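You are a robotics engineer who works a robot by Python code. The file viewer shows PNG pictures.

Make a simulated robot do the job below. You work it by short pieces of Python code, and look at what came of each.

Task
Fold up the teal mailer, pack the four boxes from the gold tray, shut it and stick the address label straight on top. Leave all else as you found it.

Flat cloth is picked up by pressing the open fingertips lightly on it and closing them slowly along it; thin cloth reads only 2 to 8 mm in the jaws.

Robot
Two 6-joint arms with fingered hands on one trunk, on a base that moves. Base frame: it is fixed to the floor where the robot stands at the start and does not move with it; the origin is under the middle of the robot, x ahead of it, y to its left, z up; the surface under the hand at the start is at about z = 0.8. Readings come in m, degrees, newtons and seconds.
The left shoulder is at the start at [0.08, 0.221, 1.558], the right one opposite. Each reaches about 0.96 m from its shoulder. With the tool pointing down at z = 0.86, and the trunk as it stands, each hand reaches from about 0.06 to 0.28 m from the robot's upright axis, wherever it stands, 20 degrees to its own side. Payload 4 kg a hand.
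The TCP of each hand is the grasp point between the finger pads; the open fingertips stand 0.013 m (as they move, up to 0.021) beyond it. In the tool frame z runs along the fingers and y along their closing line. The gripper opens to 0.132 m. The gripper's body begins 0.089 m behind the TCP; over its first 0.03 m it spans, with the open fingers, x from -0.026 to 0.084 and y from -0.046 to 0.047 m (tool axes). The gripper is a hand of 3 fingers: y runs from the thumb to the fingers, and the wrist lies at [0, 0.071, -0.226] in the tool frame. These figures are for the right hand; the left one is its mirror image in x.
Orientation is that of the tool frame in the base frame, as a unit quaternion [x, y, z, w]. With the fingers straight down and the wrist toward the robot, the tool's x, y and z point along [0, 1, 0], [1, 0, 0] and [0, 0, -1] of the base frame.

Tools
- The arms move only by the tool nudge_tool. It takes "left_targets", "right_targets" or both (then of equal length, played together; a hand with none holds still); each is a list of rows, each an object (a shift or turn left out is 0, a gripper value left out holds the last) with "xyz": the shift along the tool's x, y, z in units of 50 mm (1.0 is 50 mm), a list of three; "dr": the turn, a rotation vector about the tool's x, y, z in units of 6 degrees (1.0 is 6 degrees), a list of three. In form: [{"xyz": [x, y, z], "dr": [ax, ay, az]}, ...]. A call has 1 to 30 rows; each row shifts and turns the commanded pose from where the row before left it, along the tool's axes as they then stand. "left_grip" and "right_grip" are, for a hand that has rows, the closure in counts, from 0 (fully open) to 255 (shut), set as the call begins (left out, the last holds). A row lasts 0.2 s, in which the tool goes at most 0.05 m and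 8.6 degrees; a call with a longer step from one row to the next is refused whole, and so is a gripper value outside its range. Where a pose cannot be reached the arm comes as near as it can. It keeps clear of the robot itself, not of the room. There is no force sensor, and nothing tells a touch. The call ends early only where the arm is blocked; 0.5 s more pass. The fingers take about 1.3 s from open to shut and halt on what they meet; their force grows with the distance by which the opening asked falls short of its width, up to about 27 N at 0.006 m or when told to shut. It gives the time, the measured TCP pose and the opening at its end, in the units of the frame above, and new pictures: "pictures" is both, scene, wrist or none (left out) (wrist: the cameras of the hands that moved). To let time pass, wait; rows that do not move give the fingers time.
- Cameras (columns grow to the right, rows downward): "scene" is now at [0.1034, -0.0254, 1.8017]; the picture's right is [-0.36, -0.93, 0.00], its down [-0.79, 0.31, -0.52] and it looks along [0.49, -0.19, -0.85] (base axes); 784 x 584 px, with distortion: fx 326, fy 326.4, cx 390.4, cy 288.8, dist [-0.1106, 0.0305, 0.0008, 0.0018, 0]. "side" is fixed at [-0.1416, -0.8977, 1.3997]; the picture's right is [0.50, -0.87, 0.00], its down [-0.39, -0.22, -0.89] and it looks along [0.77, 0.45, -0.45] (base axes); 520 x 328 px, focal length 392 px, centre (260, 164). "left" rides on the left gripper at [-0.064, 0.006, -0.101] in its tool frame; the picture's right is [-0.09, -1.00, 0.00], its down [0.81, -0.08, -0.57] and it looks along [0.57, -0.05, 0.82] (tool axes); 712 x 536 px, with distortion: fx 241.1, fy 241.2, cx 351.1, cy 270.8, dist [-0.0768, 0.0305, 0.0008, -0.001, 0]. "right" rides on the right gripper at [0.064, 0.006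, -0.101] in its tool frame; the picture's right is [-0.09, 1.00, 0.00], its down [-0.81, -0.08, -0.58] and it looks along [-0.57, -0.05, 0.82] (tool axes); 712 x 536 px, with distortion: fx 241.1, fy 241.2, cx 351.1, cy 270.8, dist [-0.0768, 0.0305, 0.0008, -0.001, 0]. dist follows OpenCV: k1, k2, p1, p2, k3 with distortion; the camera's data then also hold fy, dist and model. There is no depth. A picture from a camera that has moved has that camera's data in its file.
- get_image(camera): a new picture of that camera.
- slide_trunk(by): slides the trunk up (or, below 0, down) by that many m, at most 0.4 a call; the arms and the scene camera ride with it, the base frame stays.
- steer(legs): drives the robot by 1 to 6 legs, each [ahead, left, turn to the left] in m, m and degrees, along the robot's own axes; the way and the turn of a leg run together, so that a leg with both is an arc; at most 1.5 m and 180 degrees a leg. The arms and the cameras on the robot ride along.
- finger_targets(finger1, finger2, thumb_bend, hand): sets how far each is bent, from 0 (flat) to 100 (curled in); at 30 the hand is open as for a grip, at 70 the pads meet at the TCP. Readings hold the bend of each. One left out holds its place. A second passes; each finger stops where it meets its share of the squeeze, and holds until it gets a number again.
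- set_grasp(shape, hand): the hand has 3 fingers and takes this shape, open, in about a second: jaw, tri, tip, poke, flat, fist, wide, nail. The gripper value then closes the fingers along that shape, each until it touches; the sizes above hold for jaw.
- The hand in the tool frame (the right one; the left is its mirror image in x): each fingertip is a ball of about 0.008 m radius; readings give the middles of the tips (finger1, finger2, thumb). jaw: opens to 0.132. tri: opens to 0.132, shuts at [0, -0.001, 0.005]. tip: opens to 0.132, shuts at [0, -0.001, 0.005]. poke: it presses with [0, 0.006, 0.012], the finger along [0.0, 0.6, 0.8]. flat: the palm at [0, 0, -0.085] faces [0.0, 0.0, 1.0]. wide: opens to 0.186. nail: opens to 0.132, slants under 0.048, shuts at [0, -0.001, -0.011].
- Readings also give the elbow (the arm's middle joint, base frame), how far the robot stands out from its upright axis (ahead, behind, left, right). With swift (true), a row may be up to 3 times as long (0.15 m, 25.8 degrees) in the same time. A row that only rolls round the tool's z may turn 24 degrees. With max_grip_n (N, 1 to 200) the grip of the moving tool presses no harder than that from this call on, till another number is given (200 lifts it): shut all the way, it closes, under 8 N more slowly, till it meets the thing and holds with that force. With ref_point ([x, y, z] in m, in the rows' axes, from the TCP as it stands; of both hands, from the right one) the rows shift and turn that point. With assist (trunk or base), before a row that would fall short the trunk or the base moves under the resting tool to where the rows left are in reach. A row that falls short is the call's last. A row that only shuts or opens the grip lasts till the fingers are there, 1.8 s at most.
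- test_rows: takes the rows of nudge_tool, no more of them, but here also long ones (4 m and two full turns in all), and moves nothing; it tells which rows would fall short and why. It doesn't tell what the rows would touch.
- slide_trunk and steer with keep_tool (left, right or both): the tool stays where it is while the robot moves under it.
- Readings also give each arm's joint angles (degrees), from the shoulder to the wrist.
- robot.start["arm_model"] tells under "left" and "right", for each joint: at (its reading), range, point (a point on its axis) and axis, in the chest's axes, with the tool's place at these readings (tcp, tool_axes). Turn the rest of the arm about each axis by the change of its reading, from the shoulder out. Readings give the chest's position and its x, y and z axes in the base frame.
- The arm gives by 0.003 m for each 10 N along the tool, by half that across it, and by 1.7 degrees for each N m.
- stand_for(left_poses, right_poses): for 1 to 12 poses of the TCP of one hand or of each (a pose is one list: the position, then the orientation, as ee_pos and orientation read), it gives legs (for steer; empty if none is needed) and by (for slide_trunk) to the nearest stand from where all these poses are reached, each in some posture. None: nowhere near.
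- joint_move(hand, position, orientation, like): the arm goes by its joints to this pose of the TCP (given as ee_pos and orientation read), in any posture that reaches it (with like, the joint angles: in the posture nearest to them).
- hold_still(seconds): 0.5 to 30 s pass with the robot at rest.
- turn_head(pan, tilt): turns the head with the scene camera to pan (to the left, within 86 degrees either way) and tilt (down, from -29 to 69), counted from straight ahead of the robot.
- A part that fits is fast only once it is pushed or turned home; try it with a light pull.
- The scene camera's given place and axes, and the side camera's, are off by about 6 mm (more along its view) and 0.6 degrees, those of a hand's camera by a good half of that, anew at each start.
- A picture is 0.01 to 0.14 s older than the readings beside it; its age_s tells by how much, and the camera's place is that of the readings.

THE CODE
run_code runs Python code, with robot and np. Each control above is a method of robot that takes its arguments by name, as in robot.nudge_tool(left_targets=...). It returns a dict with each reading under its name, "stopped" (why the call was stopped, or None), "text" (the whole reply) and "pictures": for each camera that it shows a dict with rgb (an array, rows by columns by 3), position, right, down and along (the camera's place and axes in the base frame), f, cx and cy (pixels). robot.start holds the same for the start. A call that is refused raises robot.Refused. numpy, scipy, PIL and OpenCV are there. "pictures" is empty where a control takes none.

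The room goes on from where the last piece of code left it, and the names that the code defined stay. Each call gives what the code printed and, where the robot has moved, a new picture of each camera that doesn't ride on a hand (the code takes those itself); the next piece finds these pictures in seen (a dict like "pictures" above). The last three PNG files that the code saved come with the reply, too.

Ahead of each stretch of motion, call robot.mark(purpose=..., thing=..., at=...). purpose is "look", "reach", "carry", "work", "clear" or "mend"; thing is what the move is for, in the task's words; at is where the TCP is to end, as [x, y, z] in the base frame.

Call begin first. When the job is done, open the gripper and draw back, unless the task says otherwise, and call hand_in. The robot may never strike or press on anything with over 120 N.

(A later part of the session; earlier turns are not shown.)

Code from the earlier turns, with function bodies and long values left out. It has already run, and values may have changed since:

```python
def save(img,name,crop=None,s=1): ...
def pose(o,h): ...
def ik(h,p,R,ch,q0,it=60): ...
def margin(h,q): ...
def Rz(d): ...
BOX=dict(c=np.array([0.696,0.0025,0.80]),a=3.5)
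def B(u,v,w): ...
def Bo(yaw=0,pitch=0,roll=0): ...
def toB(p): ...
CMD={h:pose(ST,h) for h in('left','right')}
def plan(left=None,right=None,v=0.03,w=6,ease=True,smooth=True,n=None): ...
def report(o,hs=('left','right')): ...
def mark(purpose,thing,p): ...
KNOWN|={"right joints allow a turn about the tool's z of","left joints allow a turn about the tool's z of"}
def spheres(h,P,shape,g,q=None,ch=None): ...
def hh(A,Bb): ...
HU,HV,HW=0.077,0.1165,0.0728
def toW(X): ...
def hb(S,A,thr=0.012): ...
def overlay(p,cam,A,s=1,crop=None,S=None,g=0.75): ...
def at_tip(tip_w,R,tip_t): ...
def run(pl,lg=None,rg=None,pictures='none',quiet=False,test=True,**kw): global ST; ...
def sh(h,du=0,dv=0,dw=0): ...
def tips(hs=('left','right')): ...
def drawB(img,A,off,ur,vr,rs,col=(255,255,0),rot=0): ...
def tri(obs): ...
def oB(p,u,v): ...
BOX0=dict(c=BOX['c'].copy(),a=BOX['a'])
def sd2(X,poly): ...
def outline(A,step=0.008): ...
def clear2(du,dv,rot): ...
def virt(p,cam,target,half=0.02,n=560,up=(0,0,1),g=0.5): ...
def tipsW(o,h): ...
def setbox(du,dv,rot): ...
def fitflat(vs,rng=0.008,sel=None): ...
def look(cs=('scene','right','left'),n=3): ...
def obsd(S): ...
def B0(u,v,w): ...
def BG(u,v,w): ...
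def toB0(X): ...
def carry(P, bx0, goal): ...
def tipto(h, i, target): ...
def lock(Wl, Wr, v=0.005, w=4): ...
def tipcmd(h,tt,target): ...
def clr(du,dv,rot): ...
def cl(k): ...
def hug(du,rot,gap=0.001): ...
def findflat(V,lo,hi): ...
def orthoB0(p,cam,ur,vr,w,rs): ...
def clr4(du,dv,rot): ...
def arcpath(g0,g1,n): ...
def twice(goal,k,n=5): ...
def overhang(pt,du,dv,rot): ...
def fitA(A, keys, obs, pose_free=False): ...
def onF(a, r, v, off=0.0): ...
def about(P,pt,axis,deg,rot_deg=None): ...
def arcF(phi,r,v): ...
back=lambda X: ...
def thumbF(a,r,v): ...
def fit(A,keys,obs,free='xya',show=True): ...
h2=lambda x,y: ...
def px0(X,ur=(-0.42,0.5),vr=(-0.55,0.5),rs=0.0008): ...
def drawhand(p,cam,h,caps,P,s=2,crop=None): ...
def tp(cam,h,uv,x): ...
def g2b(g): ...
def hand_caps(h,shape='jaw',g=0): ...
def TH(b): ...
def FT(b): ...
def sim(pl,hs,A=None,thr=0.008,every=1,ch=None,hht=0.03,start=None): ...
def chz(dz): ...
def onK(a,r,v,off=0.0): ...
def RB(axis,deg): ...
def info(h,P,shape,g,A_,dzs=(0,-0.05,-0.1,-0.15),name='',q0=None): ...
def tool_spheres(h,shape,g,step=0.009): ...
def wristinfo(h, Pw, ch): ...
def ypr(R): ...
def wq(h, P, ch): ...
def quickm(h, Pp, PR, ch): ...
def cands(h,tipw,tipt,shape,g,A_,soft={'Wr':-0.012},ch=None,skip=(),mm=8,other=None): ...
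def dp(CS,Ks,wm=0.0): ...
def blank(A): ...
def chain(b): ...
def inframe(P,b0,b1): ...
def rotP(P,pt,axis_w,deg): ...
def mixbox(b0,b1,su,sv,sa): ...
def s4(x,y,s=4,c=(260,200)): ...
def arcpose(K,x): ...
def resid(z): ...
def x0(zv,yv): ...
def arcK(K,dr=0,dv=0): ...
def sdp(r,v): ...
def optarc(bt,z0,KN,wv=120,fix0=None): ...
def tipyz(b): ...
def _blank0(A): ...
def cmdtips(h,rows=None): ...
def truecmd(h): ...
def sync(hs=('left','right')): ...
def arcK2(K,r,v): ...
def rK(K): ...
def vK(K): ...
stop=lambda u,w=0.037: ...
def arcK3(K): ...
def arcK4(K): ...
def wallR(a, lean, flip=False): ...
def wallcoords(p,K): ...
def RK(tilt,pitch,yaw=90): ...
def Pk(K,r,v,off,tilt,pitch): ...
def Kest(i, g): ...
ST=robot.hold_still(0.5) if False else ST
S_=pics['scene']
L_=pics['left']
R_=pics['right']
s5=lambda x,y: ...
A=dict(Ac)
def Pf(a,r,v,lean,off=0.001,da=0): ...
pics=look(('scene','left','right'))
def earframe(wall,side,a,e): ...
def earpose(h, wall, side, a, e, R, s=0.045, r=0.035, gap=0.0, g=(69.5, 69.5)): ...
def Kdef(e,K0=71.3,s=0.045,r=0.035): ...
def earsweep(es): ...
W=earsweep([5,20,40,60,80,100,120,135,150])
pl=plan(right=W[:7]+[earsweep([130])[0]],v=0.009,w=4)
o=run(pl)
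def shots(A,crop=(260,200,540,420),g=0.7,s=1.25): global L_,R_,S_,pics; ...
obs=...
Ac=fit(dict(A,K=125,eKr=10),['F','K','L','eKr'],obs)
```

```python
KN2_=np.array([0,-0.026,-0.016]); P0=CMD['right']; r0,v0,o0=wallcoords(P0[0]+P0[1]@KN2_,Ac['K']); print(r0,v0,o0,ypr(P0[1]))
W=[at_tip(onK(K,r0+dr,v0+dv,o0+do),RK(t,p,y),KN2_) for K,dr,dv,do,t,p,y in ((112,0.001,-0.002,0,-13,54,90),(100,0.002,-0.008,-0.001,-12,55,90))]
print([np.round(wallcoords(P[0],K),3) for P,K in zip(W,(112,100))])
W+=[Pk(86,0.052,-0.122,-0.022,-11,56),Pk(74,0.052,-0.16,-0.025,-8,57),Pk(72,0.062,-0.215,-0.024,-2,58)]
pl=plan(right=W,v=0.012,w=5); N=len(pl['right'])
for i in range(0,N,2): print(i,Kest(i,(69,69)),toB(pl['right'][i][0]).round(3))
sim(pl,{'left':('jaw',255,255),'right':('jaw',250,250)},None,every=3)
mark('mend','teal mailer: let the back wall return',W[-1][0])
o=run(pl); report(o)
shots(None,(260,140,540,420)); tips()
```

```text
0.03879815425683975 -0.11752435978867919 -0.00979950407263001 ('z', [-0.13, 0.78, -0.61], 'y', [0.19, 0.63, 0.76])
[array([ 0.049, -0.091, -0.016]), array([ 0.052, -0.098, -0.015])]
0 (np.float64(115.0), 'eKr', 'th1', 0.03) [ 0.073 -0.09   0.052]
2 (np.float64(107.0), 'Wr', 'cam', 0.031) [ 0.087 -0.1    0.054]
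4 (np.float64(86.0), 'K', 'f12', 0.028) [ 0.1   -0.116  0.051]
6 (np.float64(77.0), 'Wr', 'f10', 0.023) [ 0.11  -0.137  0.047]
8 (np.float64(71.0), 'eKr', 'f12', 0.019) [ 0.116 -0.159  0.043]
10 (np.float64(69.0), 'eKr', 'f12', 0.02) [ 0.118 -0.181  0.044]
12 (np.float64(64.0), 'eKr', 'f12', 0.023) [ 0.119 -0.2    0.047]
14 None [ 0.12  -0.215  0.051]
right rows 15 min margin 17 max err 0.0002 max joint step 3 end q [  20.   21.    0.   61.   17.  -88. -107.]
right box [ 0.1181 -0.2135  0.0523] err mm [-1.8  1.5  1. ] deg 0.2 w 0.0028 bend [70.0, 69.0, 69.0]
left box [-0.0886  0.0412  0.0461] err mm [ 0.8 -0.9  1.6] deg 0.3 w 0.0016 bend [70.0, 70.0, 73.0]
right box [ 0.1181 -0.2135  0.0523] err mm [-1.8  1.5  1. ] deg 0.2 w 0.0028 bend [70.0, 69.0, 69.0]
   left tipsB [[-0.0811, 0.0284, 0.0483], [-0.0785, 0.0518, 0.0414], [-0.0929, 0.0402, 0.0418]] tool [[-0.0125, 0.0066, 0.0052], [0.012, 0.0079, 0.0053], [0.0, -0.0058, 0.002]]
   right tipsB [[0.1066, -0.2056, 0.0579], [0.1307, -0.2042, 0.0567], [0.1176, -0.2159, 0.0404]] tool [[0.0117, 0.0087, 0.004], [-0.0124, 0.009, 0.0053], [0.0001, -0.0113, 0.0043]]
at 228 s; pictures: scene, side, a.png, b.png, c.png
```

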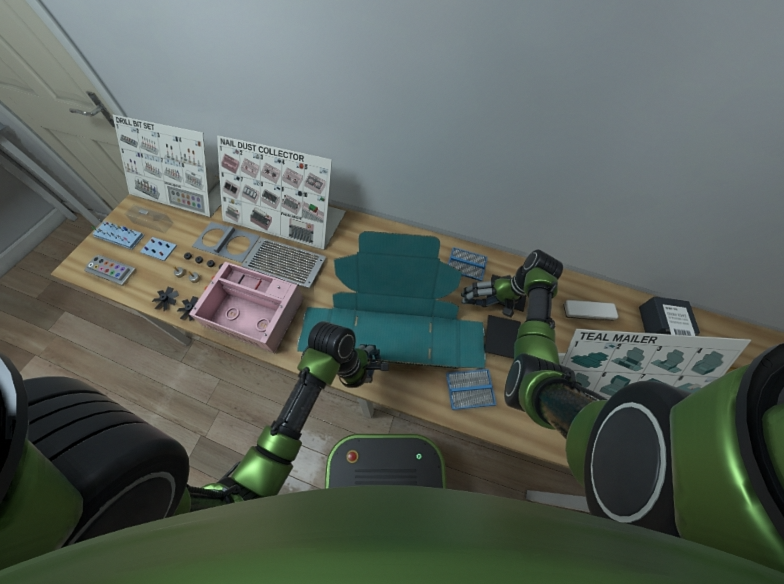

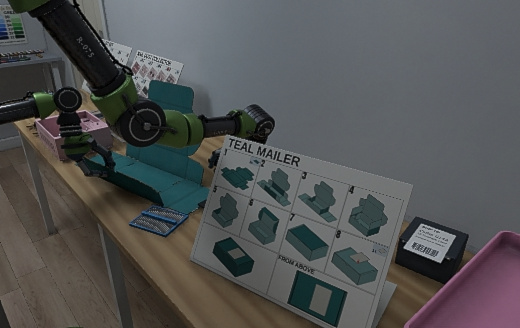

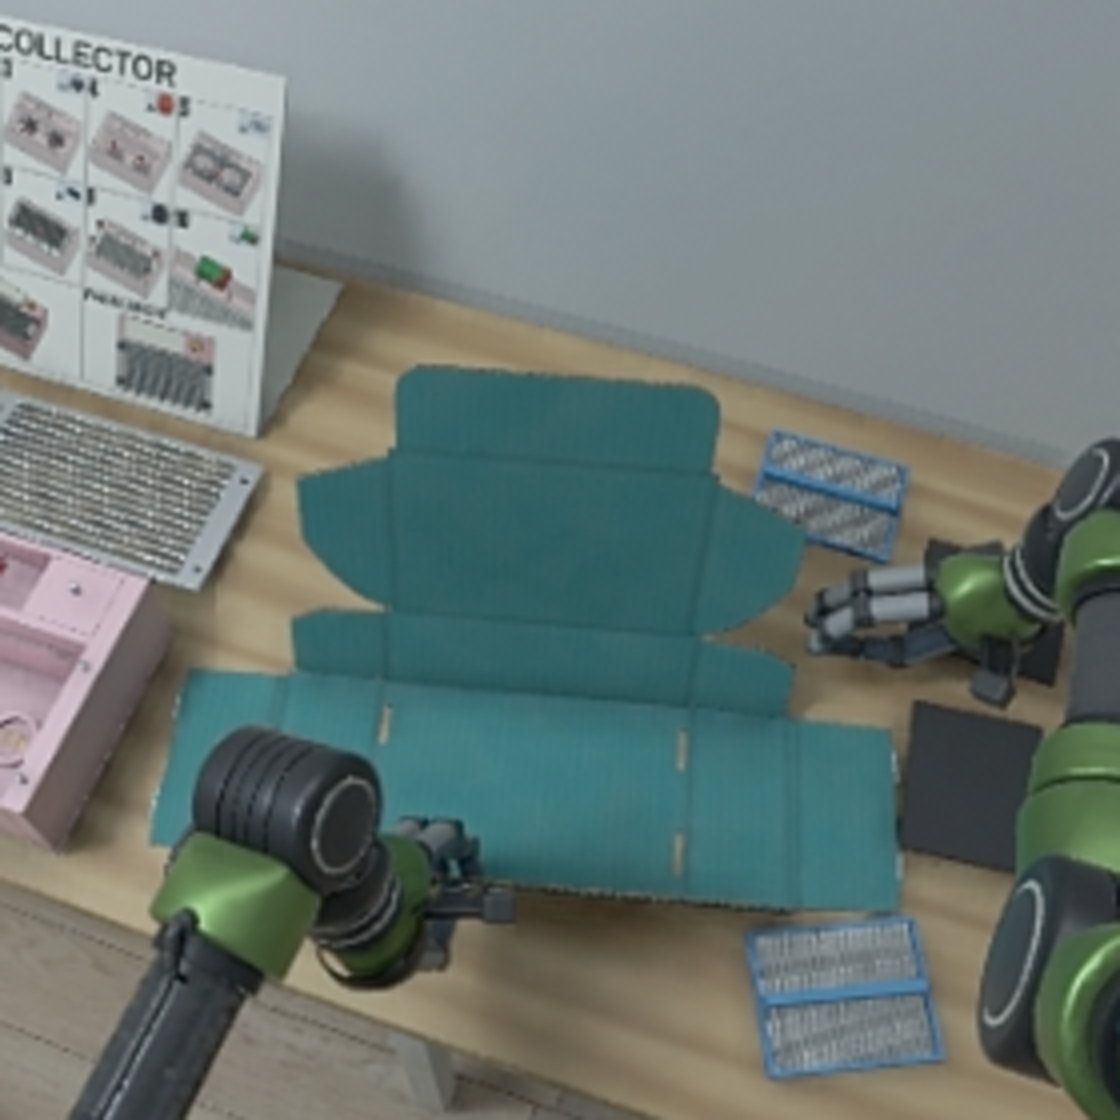

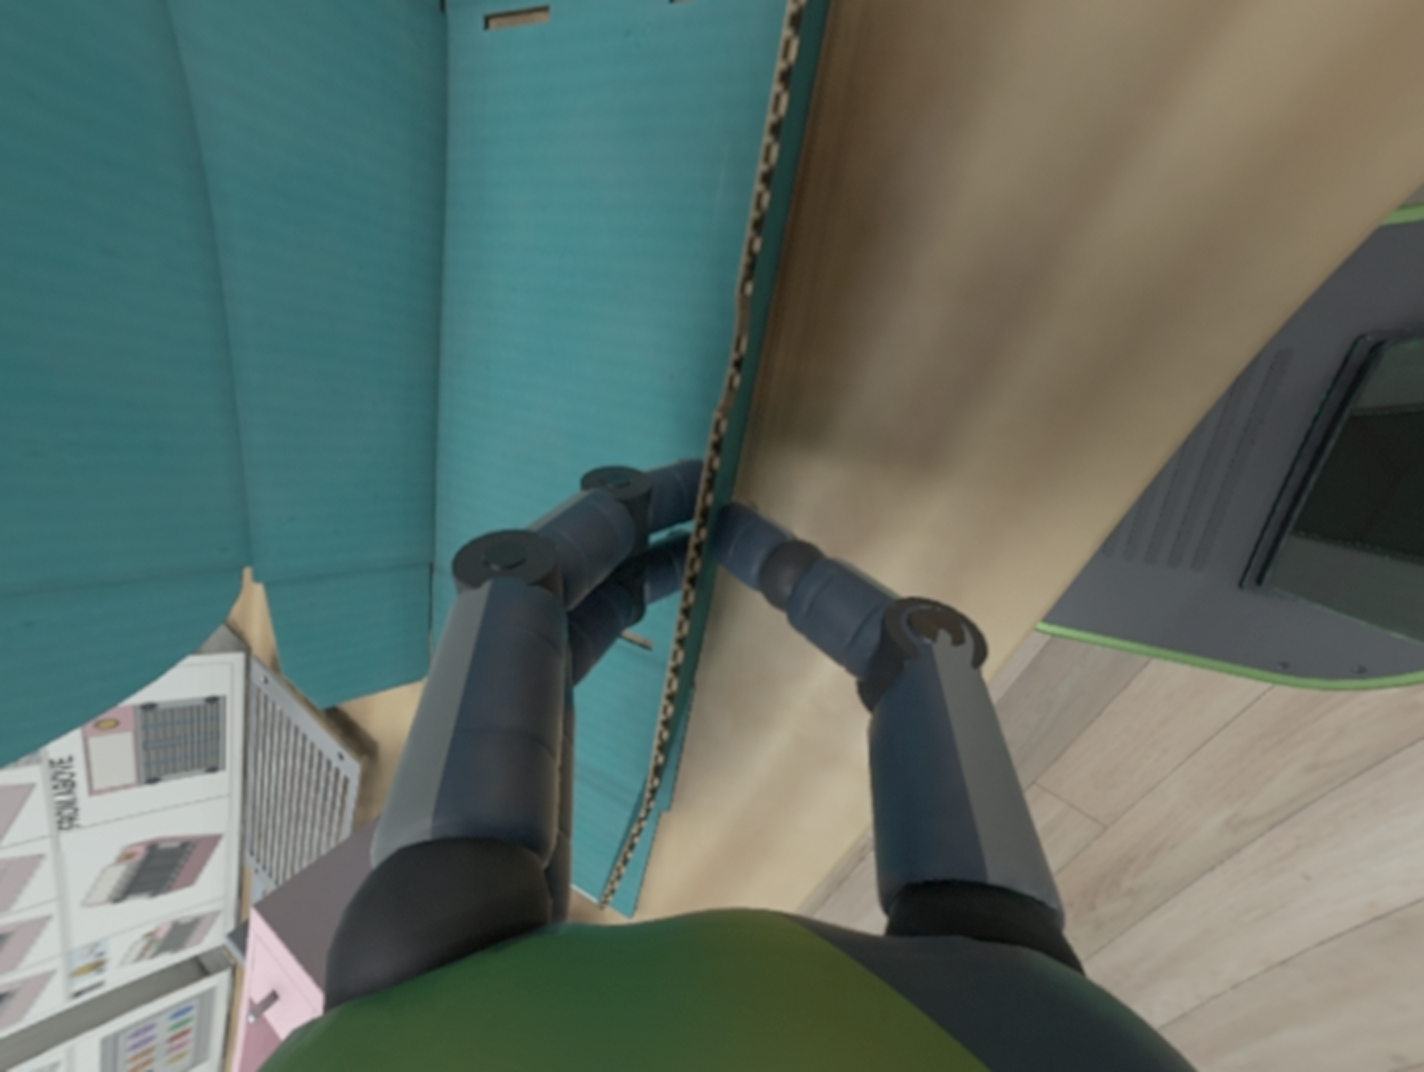

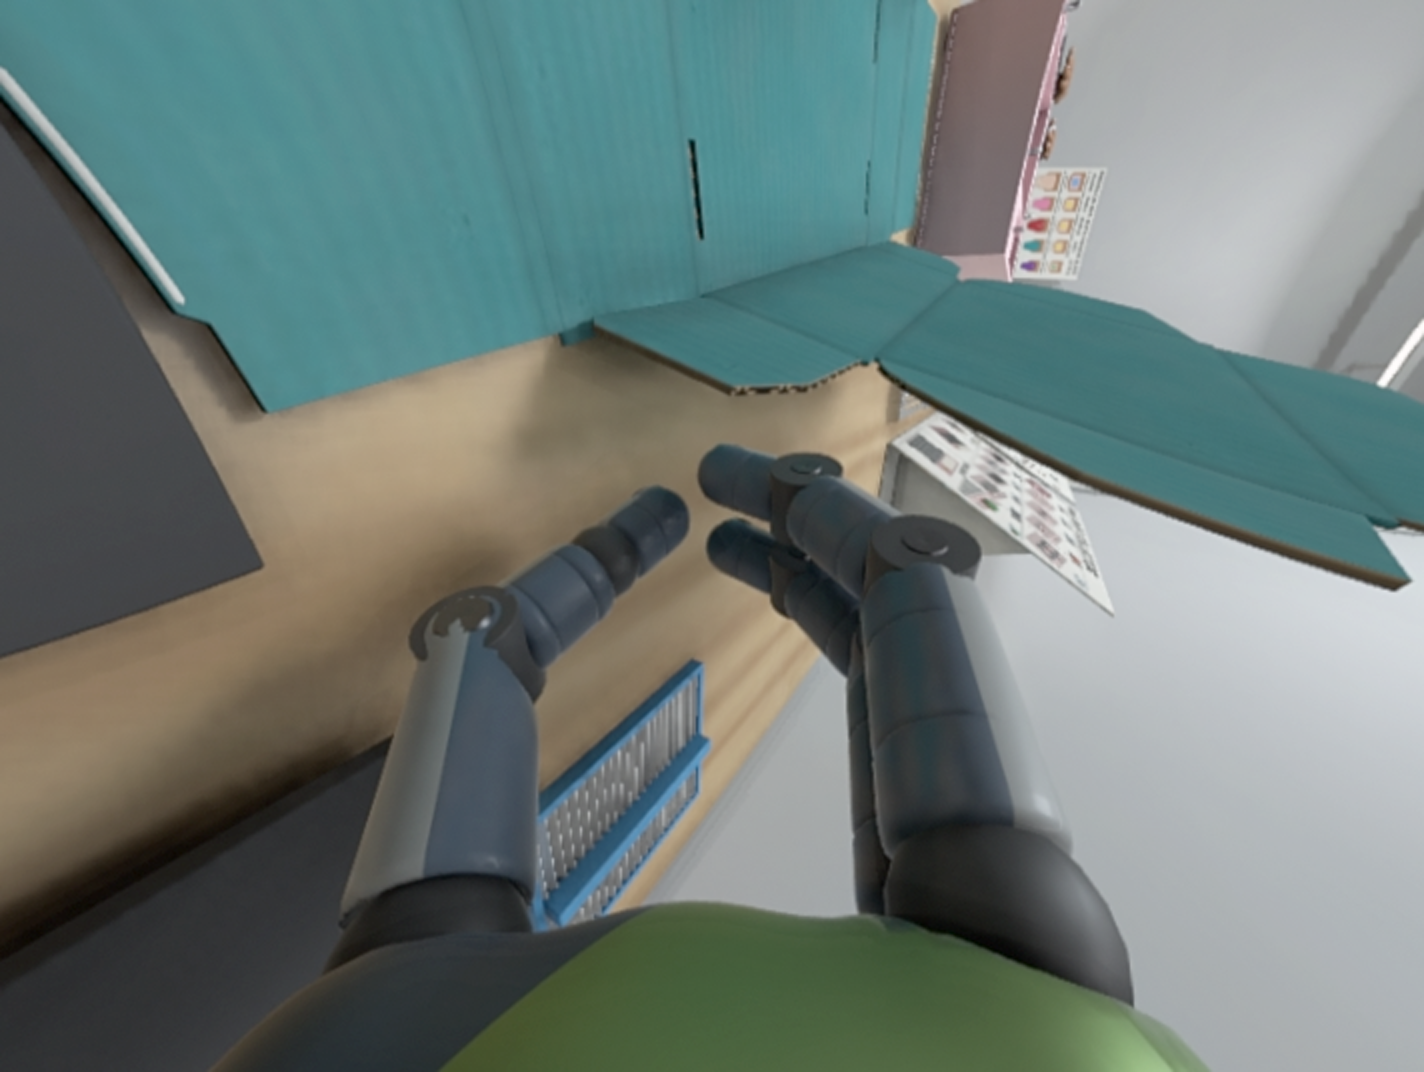

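```python
obs=[('scene',S_,('Il',2),s5(189,673)),('scene',S_,('Il',1),s5(152,845)),('scene',S_,('Ir',1),s5(899,911)),('scene',S_,('Ir',2),s5(891,731)),
     ('right',R_,('eKr',2),h2(736,388)),('right',R_,('Sr',2),h2(563,343)),('right',R_,('L',0),h2(879,361)),('right',R_,('eKr',1),h2(596,319)),('right',R_,('Ir',2),h2(268,411)),('right',R_,('Wr',5),h2(1408,578)),
     ('scene',S_,('T',2,3),s5(560,374)),('scene',S_,('L',1,2),s5(560,462)),('left',L_,('eKl',2),h2(320,709)),('left',L_,('F',1,2),h2(794,0)),('left',L_,('F',1,2),h2(690,580)),('left',L_,('F',3,0),h2(829,0)),('left',L_,('F',3,0),h2(750,420)),('left',L_,('Il',1),h2(631,917))]
Ac=fit(dict(A,F=76),['F','K','L','eKr','Wr'],obs); A=dict(Ac)
def boxclear(du=0,dv=0,dr=0):
    c=toB0(BOX['c']); a=BOX['a']-BOX0['a']; return {k:round(v*1000) for k,v in clear2(c[0]+du,c[1]+dv,a+dr).items() if k in('pink','filtF','pad1')}
print(boxclear())
for du,dv,dr in ((0.013,0.005,6),(0.005,0.01,8),(0,0.012,10),(0,0.015,13),(-0.01,0.018,15),(0,0.018,17)): print(du,dv,dr,boxclear(du,dv,dr))
for dz,dx in ((0.06,0),(0.09,0),(0.09,0.05),(0.12,0.05),(0.12,0.065)):
    c,C=chz(dz); ch=(c+[dx,0,0],C); out=[]
    for lean in(-20,-35):
        q,e=ik('left',onF(88,0.05,0.03),Rz(7)@wallR(88,lean),ch,np.array(ST['left_joint angles']),300); out.append((int(margin('left',q)),round(float(e),4)))
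    for P in (at_tip(B(0.115,-0.176,0.016),Bo(97,60,0),TH(40)),(B(0.01,-0.125,0.08),Bo(97,85,0)),(B(0.01,-0.115,0.04),Bo(97,0,0))):
        q,e=ik('right',*P,ch,np.array(ST['right_joint angles']),300); out.append((int(margin('right',q)),round(float(e),4)))
    print(dz,dx,out)
```

```text
{'F': 75.4, 'K': 69.7, 'L': 4.7, 'eKr': 5.0, 'Wr': 11.1} box [-0.0718 -0.0135  0.    ] -8.85 res [ 0.3 -0.8 -0.7  0.  -0.2  0.6 -0.4 -0.   0.8  0.4  5.  -2.1 -2.1  0.2
 -4.3 -0.3  1.3 -0.6  1.   2.5  0.  -0.5  1.  -0.4 -0.1  0.1  0.4  1.5
  3.4 -0.6]
{'pink': 26, 'filtF': 4, 'pad1': -3}
0.013 0.005 6 {'pink': 17, 'filtF': 38, 'pad1': -1}
0.005 0.01 8 {'pink': 16, 'filtF': 37, 'pad1': 1}
0 0.012 10 {'pink': 17, 'filtF': 38, 'pad1': 2}
0 0.015 13 {'pink': 17, 'filtF': 48, 'pad1': 2}
-0.01 0.018 15 {'pink': 20, 'filtF': 45, 'pad1': 3}
0 0.018 17 {'pink': 19, 'filtF': 60, 'pad1': 9}
0.06 0 [(1, 0.0), (3, 0.0001), (36, 0.0), (29, 0.0001), (17, 0.0)]
0.09 0 [(6, 0.0001), (7, 0.0002), (34, 0.0001), (34, 0.0), (21, 0.0)]
0.09 0.05 [(7, 0.0), (8, 0.0), (37, 0.0), (31, 0.0), (18, 0.0001)]
0.12 0.05 [(11, 0.0), (12, 0.0002), (41, 0.0), (34, 0.0001), (23, 0.0002)]
0.12 0.065 [(12, 0.0), (12, 0.0001), (43, 0.0), (36, 0.0), (22, 0.0)]
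at 228 s; pictures: none, as the robot has not moved
```

```python
mark('work','teal mailer: raise the trunk to hold the front wall upright',CMD['left'][0])
o=robot.slide_trunk(by=0.10,keep_tool='both'); ST=o; print(o['stopped'],[ln for ln in o['text'].split('\n') if ln.split(':')[0] not in KNOWN]); report(o)
old=dict(CMD); sync(); print({h:((CMD[h][0]-old[h][0])*1000).round(1) for h in CMD}); report(o); print(o['chest position'],o['left_joint angles'],o['right_joint angles'])
```

```text
None []
left box [-0.0903  0.0431  0.0458] err mm [ 0.8 -1.3  1.3] deg 0.2 w 0.0016 bend [70.0, 70.0, 73.0]
right box [ 0.1194 -0.2106  0.0509] err mm [ 0.   1.2 -0.4] deg 0.2 w 0.0028 bend [70.0, 69.0, 69.0]
{'left': array([-0.2, -0.2, -0. ]), 'right': array([-0.8,  0.8,  0.5])}
left box [-0.0903  0.0431  0.0458] err mm [ 1.  -1.   1.4] deg 0.3 w 0.0016 bend [70.0, 70.0, 73.0]
right box [ 0.1194 -0.2106  0.0509] err mm [ 0.9  0.5 -0.9] deg 0.2 w 0.0028 bend [70.0, 69.0, 69.0]
[0.1792, 0.0001, 1.5592] [-23.7, -12.9, 0.0, 90.2, 20.1, -85.5, 10.1] [20.5, 34.4, 0.0, 19.0, 19.2, -61.4, -115.7]
at 231 s; pictures: scene, side
```

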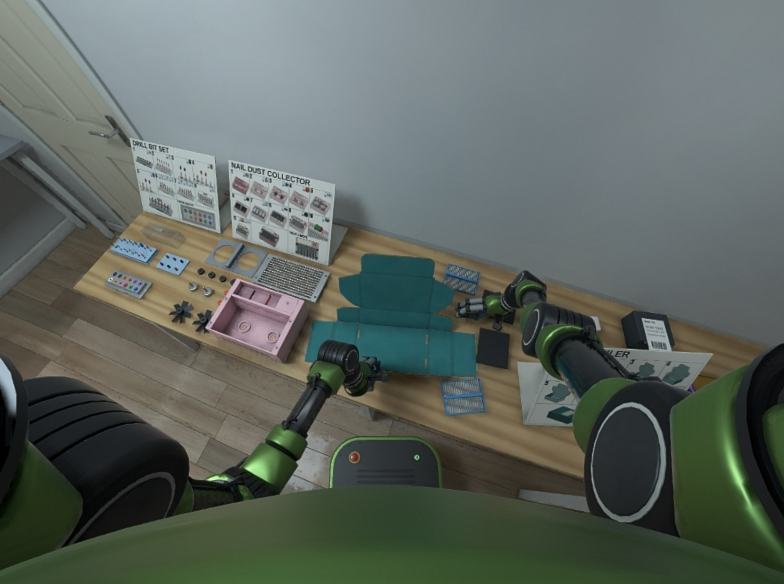

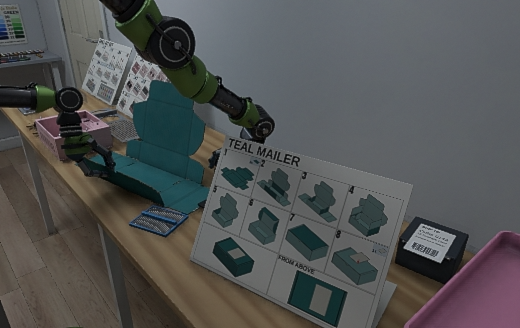

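```python
def boxat(u,v,rot): return {'c':BOX0['c']+Rz(BOX0['a'])@np.array([u,v,0]),'a':BOX0['a']+rot}
class usebox:
    def __init__(s,b): s.b=b
    def __enter__(s): s.o=dict(BOX); BOX.update(s.b)
    def __exit__(s,*a): BOX.update(s.o)
def mixb(b0,b1,s): return {'c':b0['c']*(1-s)+b1['c']*s,'a':b0['a']*(1-s)+b1['a']*s}
B1=boxat(-0.066,0.002,4); Bs=dict(BOX)
x=toB(pose(ST,'left')[0]); rp=np.hypot(x[0]+HU,x[2]+0.001); vp=x[1]; print(rp,vp)
GR=30; TG=TH(g2b(GR))
with usebox(mixb(Bs,B1,0.15)): l1=(onF(78,rp,vp,0.001)+[0,0,0.005],Rz(5)@wallR(70,-20))
with usebox(mixb(Bs,B1,0.9)): l2=(onF(87,rp,vp,0.001)+[0,0,0.005],Rz(3)@wallR(84,-20))
with usebox(B1):
    l3=(onF(87,rp,vp,0.001)+[0,0,0.002],Rz(2.5)@wallR(86,-20))
    r3=at_tip(B(0.100,-0.232,0.03),RK(4,60),TG)
r1=(CMD['right'][0]+Rz(BOX['a'])@[0.0,0.005,0.04],RK(0,59))
pl=plan(left=[l1,l2,l3],right=[r1,r3],v=0.008,w=2.5)
def Amov(s):
    BOX.update(mixb(Bs,B1,s)); return dict(A,F=76+11*s)
sim(pl,{'left':('jaw',255,255),'right':('jaw',250,GR)},Amov,thr=0.02); BOX.update(Bs)
```

```text
0.04860257837682933 0.043089689923968014
left rows 14 min margin 12 max err 0.0002 max joint step 2 end q [ -18.   -1.    0.   78.   31. -103.   20.]
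right rows 14 min margin 10 max err 0.0004 max joint step 11 end q [  14.   41.    0.   12.   23.  -60. -126.]
0  L{F: (-1, f22)} R{eKr: (18, f12)}
1  L{F: (0, f22)}
2  L{F: (0, th2)}
3  L{F: (-1, th2)}
4  L{F: (-1, th2)} R{Wr: (12, f22)}
5  L{F: (-1, th2)} R{Wr: (9, f22)}
6  L{F: (-1, th2)} R{Wr: (10, f22)}
7  L{F: (-2, th2)} R{Wr: (9, f22)}
8  L{F: (-2, th2)} R{Wr: (7, f22)}
9  L{F: (-2, th2)} R{Wr: (4, f22)}
10  L{F: (-1, th2)} R{Wr: (1, f22)}
11  L{F: (-1, th2)} R{Wr: (0, f22)}
12  L{F: (0, th2)} R{Wr: (-1, f22)}
13  L{F: (0, f22)} R{Wr: (0, f22)}
at 231 s; pictures: none, as the robot has not moved
```

```python
GR=60; TG=TH(g2b(GR))
with usebox(B1): r3=at_tip(B(0.100,-0.228,0.028),RK(10,52),TG)
r1=(CMD['right'][0]+Rz(BOX['a'])@[-0.002,0.004,0.034],RK(5,56))
pl=plan(left=[l1,l2,l3],right=[r1,r3],v=0.008,w=2.5)
sim(pl,{'left':('jaw',255,255),'right':('jaw',250,GR)},Amov,thr=0.02,every=2); BOX.update(Bs)
robot.mark(purpose='mend',thing='teal mailer: turn it back, clear of the filter',at=[float(x) for x in l3[0].round(3)])
o=run(pl,rg=GR); BOX.update(B1); report(o); A.update(F=87)
shots(A,(260,170,540,420)); tips()
```

```text
left rows 14 min margin 12 max err 0.0002 max joint step 2 end q [ -18.   -1.    0.   78.   31. -103.   20.]
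right rows 14 min margin 24 max err 0.0002 max joint step 9 end q [  12.   24.    0.   45.   16.  -64. -117.]
1  L{F: (0, f22)}
3  L{F: (-1, th2)} R{Wr: (19, f22)}
5  L{F: (-1, th2)} R{Wr: (11, f22)}
7  L{F: (-2, th2)} R{Wr: (10, f22)}
9  L{F: (-2, th2)} R{Wr: (6, f22)}
11  L{F: (-1, th2)} R{Wr: (3, f22)}
13  L{F: (0, f22)} R{Wr: (3, f22)}
left box [-0.0823  0.0403  0.0502] err mm [ 1.5 -0.2 -0.4] deg 0.5 w 0.0009 bend [71.0, 70.0, 73.0]
right box [ 0.1355 -0.1535  0.0754] err mm [-0.3 -0.4 -1.2] deg 0.2 w 0.1003 bend [40.0, 39.0, 40.0]
left box [-0.0781  0.0426  0.0502] err mm [ 1.4 -0.5 -0.4] deg 0.5 w 0.0009 bend [71.0, 70.0, 73.0]
right box [ 0.0911 -0.1949  0.0754] err mm [-0.4 -0.3 -1.2] deg 0.2 w 0.1003 bend [40.0, 39.0, 40.0]
   left tipsB [[-0.0709, 0.0305, 0.0508], [-0.0699, 0.0524, 0.0417], [-0.0844, 0.0414, 0.0471]] tool [[-0.0116, 0.0068, 0.004], [0.012, 0.0079, 0.0053], [0.0, -0.0065, 0.0027]]
   right tipsB [[0.0727, -0.1549, 0.1151], [0.0957, -0.1547, 0.1198], [0.0996, -0.2292, 0.0264]] tool [[0.0113, 0.0579, 0.0056], [-0.0122, 0.0586, 0.0053], [0.0, -0.0603, 0.0034]]
at 234 s; pictures: scene, side, a.png, b.png, c.png
```

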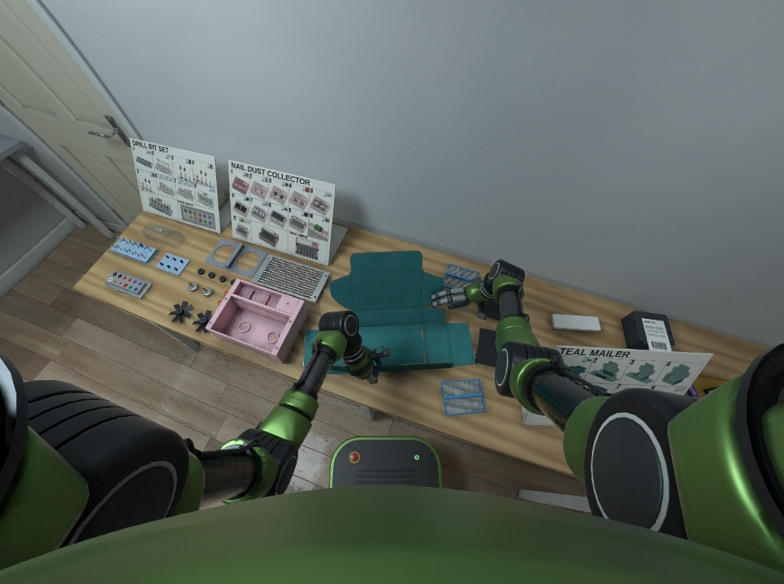

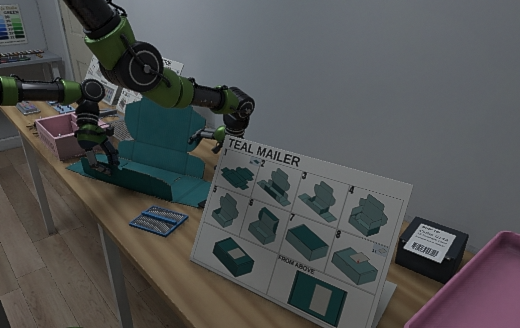

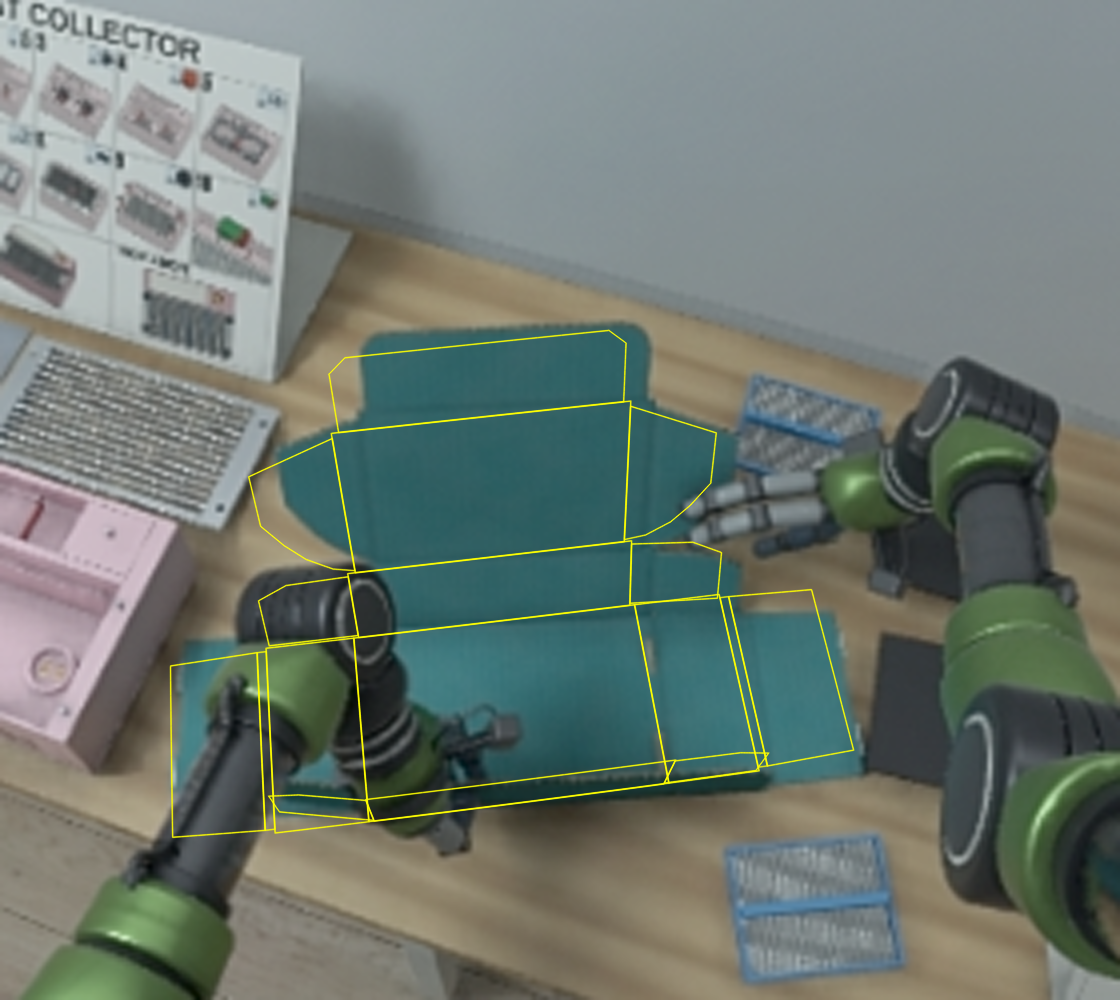

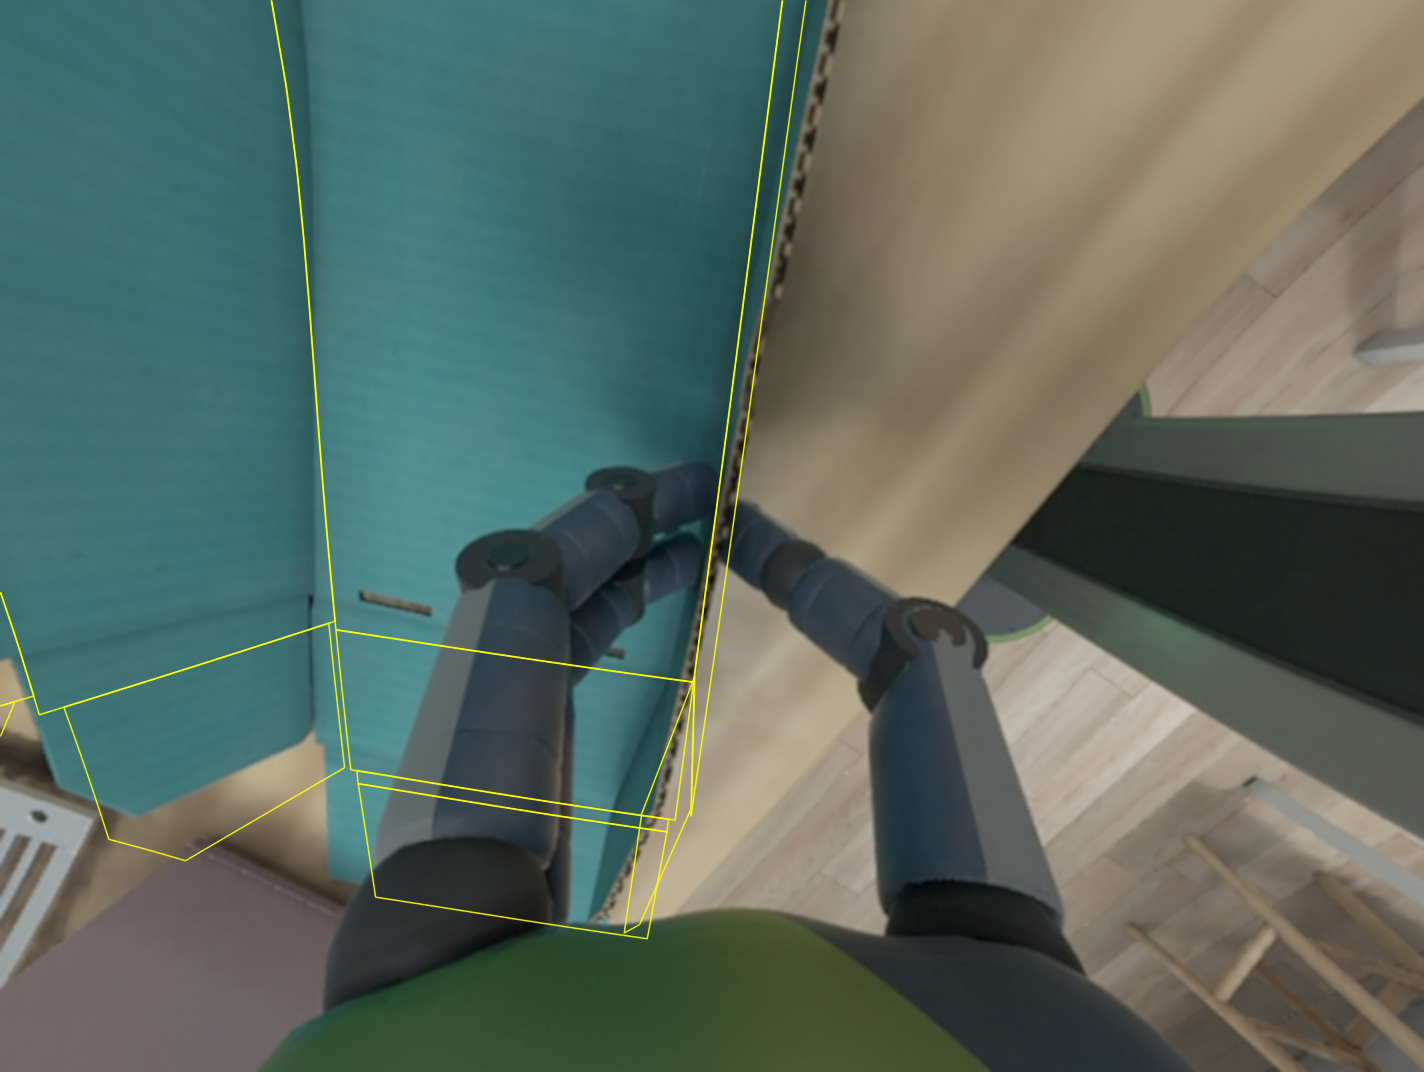

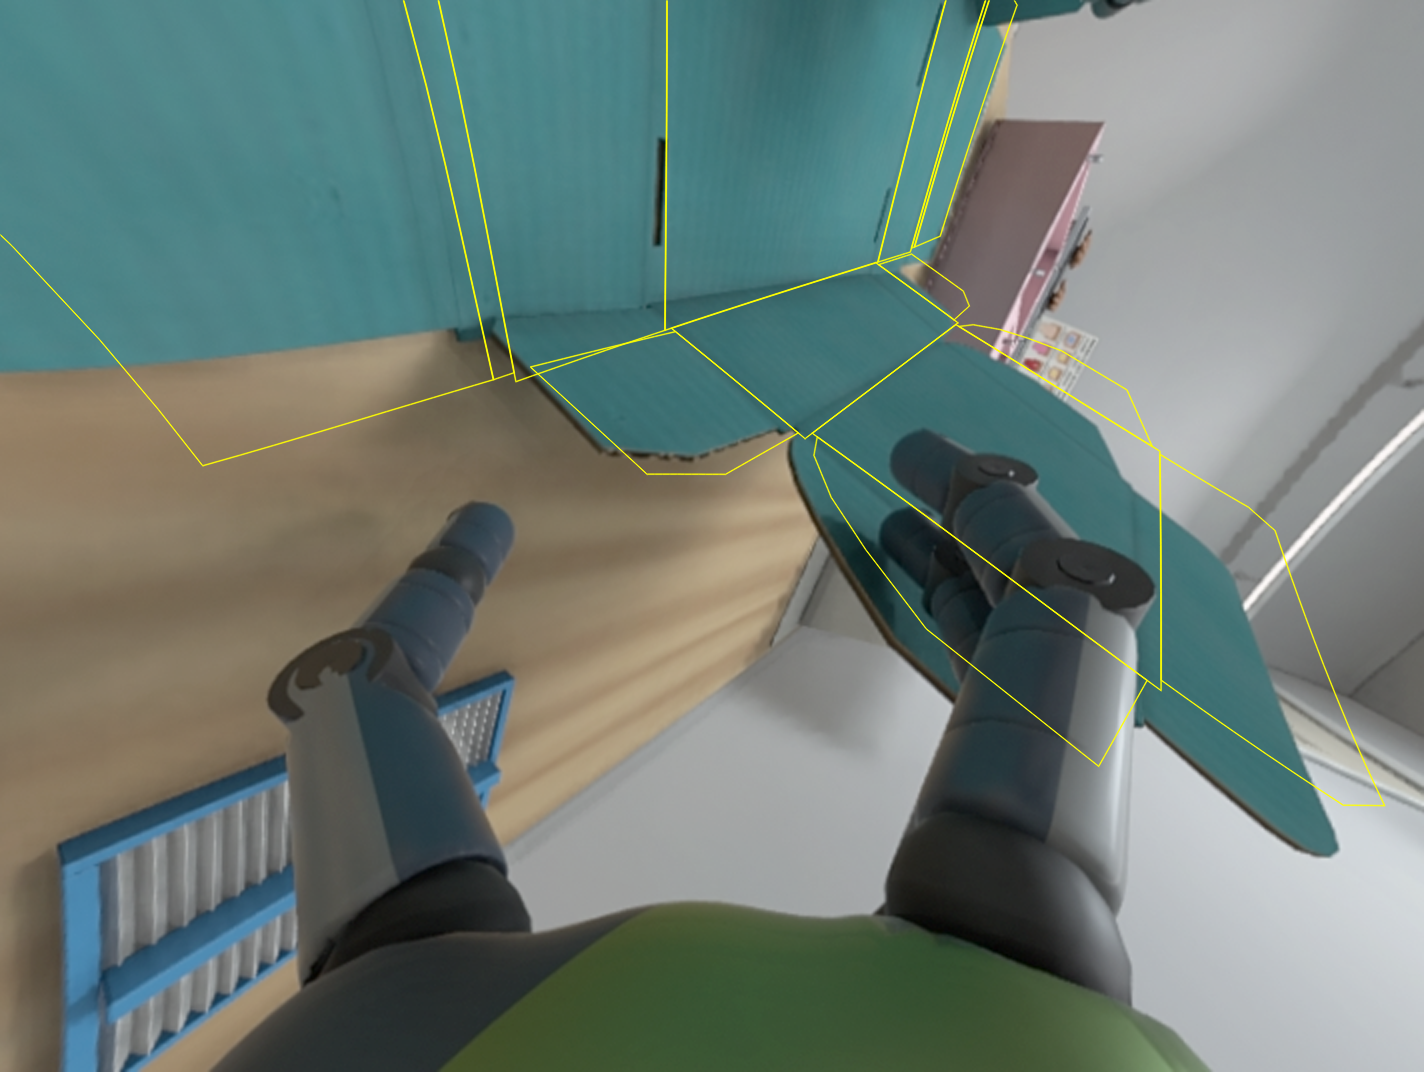

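```python
s6=lambda x,y:s4(x,y,4,(260,170))
obs=[('scene',S_,('Il',2),s6(185,641)),('scene',S_,('Ir',1),s6(862,774)),('scene',S_,('Ir',2),s6(833,613)),
     ('right',R_,('eKr',2),h2(607,449)),('right',R_,('Sr',2),h2(461,339)),('right',R_,('eKr',1),h2(493,323)),('right',R_,('L',0),h2(797,432)),('right',R_,('Ir',2,3),h2(100,369)),('right',R_,('L',1),h2(1141,724)),
     ('scene',S_,('T',2,3),s6(500,326)),('scene',S_,('Wl',5),s6(277,448)),('left',L_,('eKl',2),h2(134,816)),('left',L_,('F',1,2),h2(836,0)),('left',L_,('F',1,2),h2(700,630)),('left',L_,('Sl',2),h2(317,743)),('left',L_,('Il',2),h2(331,877)),('left',L_,('base',1,2),h2(303,50)),('left',L_,('base',1,2),h2(312,500))]
Ac=fit(dict(A),['F','K','L','eKr','Wr'],obs); A=dict(Ac); print(boxclear())
save(overlay(S_,'scene',Ac,4,(260,170,540,420)),'a.png'); save(np.hstack([overlay(L_,'left',dict(Ac,feat=1),1.25),overlay(R_,'right',dict(Ac,feat=1),1.25)]),'c.png'); tips()
```

```text
{'F': 86.9, 'K': 66.6, 'L': 4.7, 'eKr': 5.3, 'Wr': 11.1} box [-0.0662 -0.0043  0.    ] -0.61 res [ 0.  -0.1 -0.6  0.6 -0.7 -0.3  1.   0.4  4.5  0.2 -2.6 -0.3 -1.9 -0.6
  0.4  0.2  1.1  0.5 -1.1  0.2 -0.7  1.8  0.5 -0.4  0.6 -0.8  1.4 -2.6
 -0.3 -0. ]
{'pink': 17, 'filtF': 38, 'pad1': 0}
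   left tipsB [[-0.073, 0.031, 0.0508], [-0.0737, 0.0528, 0.0417], [-0.0873, 0.0408, 0.0471]] tool [[-0.0116, 0.0068, 0.004], [0.012, 0.0079, 0.0053], [0.0, -0.0065, 0.0027]]
   right tipsB [[0.0851, -0.1423, 0.1151], [0.108, -0.1402, 0.1198], [0.1179, -0.2141, 0.0264]] tool [[0.0113, 0.0579, 0.0056], [-0.0122, 0.0586, 0.0053], [0.0, -0.0603, 0.0034]]
at 234 s; pictures: a.png, c.png
```

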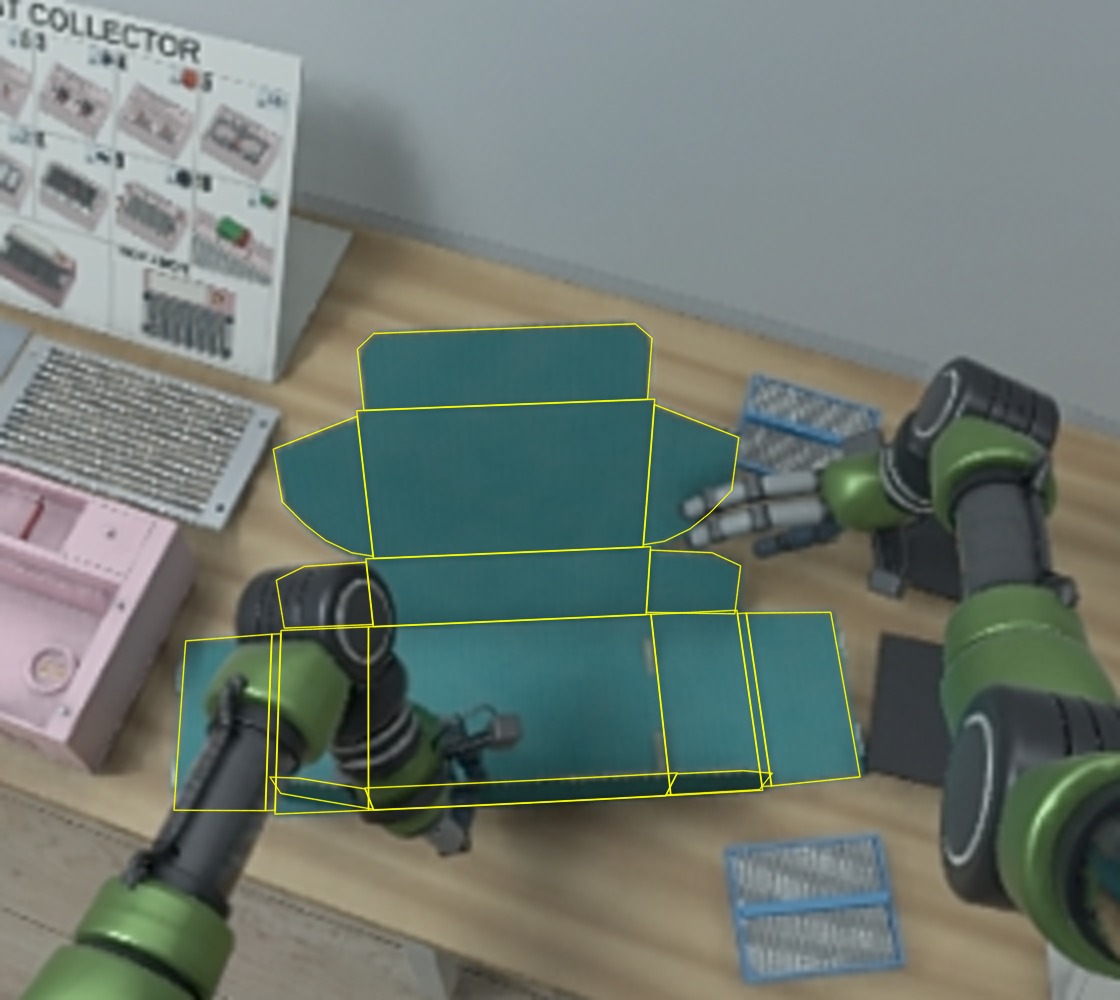

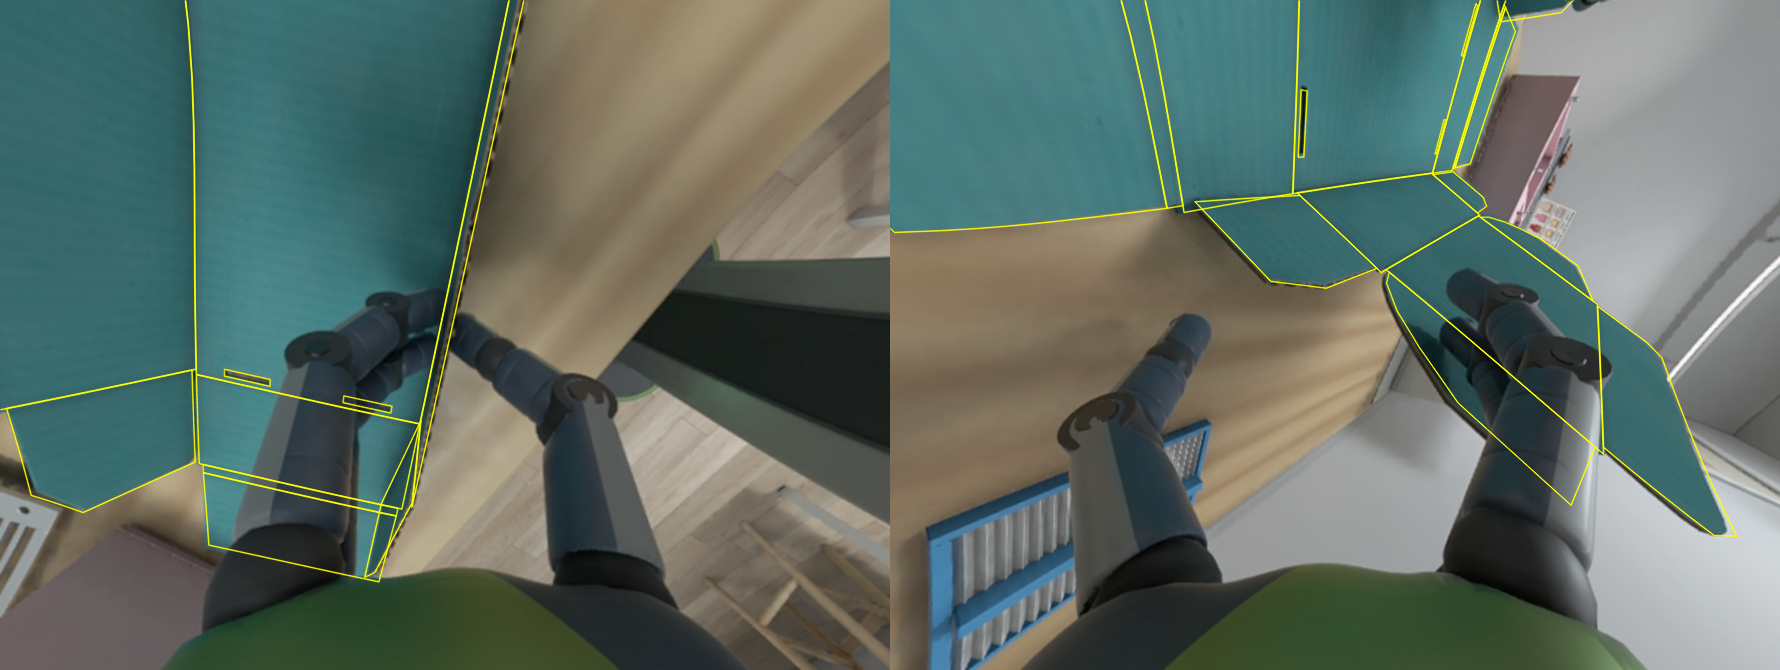

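```python
def earthumb(wall,side,a,e,R,s=0.06,r=0.02,gap=0.0,T=None):
    O,d,t,m=earframe(wall,side,a,e); return at_tip(B(*(O+d*s+t*r+m*(0.009+gap))),R,TG if T is None else T)
def RsK(e): return RK(np.interp(e,[0,50,140],[12,6,0]),52)
def sweepK(es,K=72,**k): return [earthumb('K','r',K,e,RsK(e),r=float(np.interp(e,[0,40,140],[0.022,0.02,0.019])),**k) for e in es]
W=[earthumb('K','r',71,0,RsK(0),s=0.075,r=0.026,gap=0.009)]+[earthumb('K','r',71,0,RsK(0),s=0.06,r=0.023,gap=0.005)]
pl=plan(left=[sh('left',dw=-0.009)],right=W,v=0.009,w=4)
sim(pl,{'left':('jaw',255,255),'right':('jaw',GR,GR)},dict(A,K=70,eKr=3),thr=0.008,every=1)
mark('reach','teal mailer: rear right ear',W[-1][0])
o=run(pl); tips()
W=sweepK([12,25,40,60]); pl=plan(right=W,v=0.008,w=4)
sim(pl,{'left':('jaw',255,255),'right':('jaw',GR,GR)},lambda s:dict(A,K=72,eKr=60*s),thr=0.008,every=2)
mark('work','teal mailer: fold the rear right ear in',W[-1][0])
o=run(pl); report(o)
shots(dict(A,K=74,eKr=60),(260,170,540,420)); tips()
```

```text
left rows 6 min margin 12 max err 0.0001 max joint step 1 end q [ -18.   -1.    0.   77.   31. -101.   19.]
right rows 6 min margin 45 max err 0.0001 max joint step 3 end q [   8.   15.    0.   56.   16.  -62. -108.]
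0  L{F: (-4, f22)} R{Wr: (-4, f22)}
1  L{F: (-4, f22)} R{Wr: (0, f22)}
2  L{F: (-4, f22)} R{Wr: (4, f22)}
3  L{F: (-4, f22)}
4  L{F: (-4, f22)}
5  L{F: (-4, f22)} R{eKr: (6, th1)}
left box [-0.0811  0.042   0.0476] err mm [ 1.5 -0.8  6. ] deg 0.9 w 0.0021 bend [71.0, 70.0, 74.0]
right box [ 0.0867 -0.14    0.0658] err mm [-1.7  0.   0.6] deg 0.2 w 0.1003 bend [40.0, 39.0, 40.0]
   left tipsB [[-0.0721, 0.0301, 0.0485], [-0.0724, 0.053, 0.04], [-0.0866, 0.0407, 0.0459]] tool [[-0.0122, 0.0076, 0.0041], [0.0122, 0.0092, 0.0044], [-0.0002, -0.0058, 0.0013]]
   right tipsB [[0.0669, -0.0998, 0.1045], [0.0898, -0.0996, 0.1102], [0.0969, -0.1746, 0.0173]] tool [[0.0113, 0.0579, 0.0056], [-0.0122, 0.0586, 0.0053], [0.0, -0.0603, 0.0034]]
right rows 10 min margin 41 max err 0.0001 max joint step 2 end q [   5.    8.    0.   69.   13.  -74. -102.]
3  R{eKr: (6, th2)}
5  R{eKr: (2, th2)}
7  R{eKr: (0, th2)}
9  R{eKr: (2, th2)}
right box [ 0.0358 -0.1193  0.082 ] err mm [ 1.5 -1.5 -0.3] deg 0.1 w 0.1014 bend [40.0, 39.0, 39.0]
left box [-0.0809  0.042   0.0476] err mm [ 1.7 -0.8  6. ] deg 0.6 w 0.0023 bend [71.0, 70.0, 74.0]
right box [ 0.0358 -0.1193  0.082 ] err mm [ 1.5 -1.5 -0.3] deg 0.1 w 0.1014 bend [40.0, 39.0, 39.0]
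   left tipsB [[-0.0718, 0.0301, 0.0485], [-0.0723, 0.053, 0.04], [-0.0864, 0.0407, 0.0459]] tool [[-0.0122, 0.0076, 0.0041], [0.0122, 0.0092, 0.0044], [-0.0002, -0.0058, 0.0013]]
   right tipsB [[0.0207, -0.0793, 0.1229], [0.044, -0.0791, 0.1258], [0.0404, -0.1538, 0.0326]] tool [[0.0113, 0.0579, 0.0056], [-0.0122, 0.0586, 0.0053], [0.0, -0.0603, 0.0034]]
at 238 s; pictures: scene, side, a.png, b.png, c.png
```

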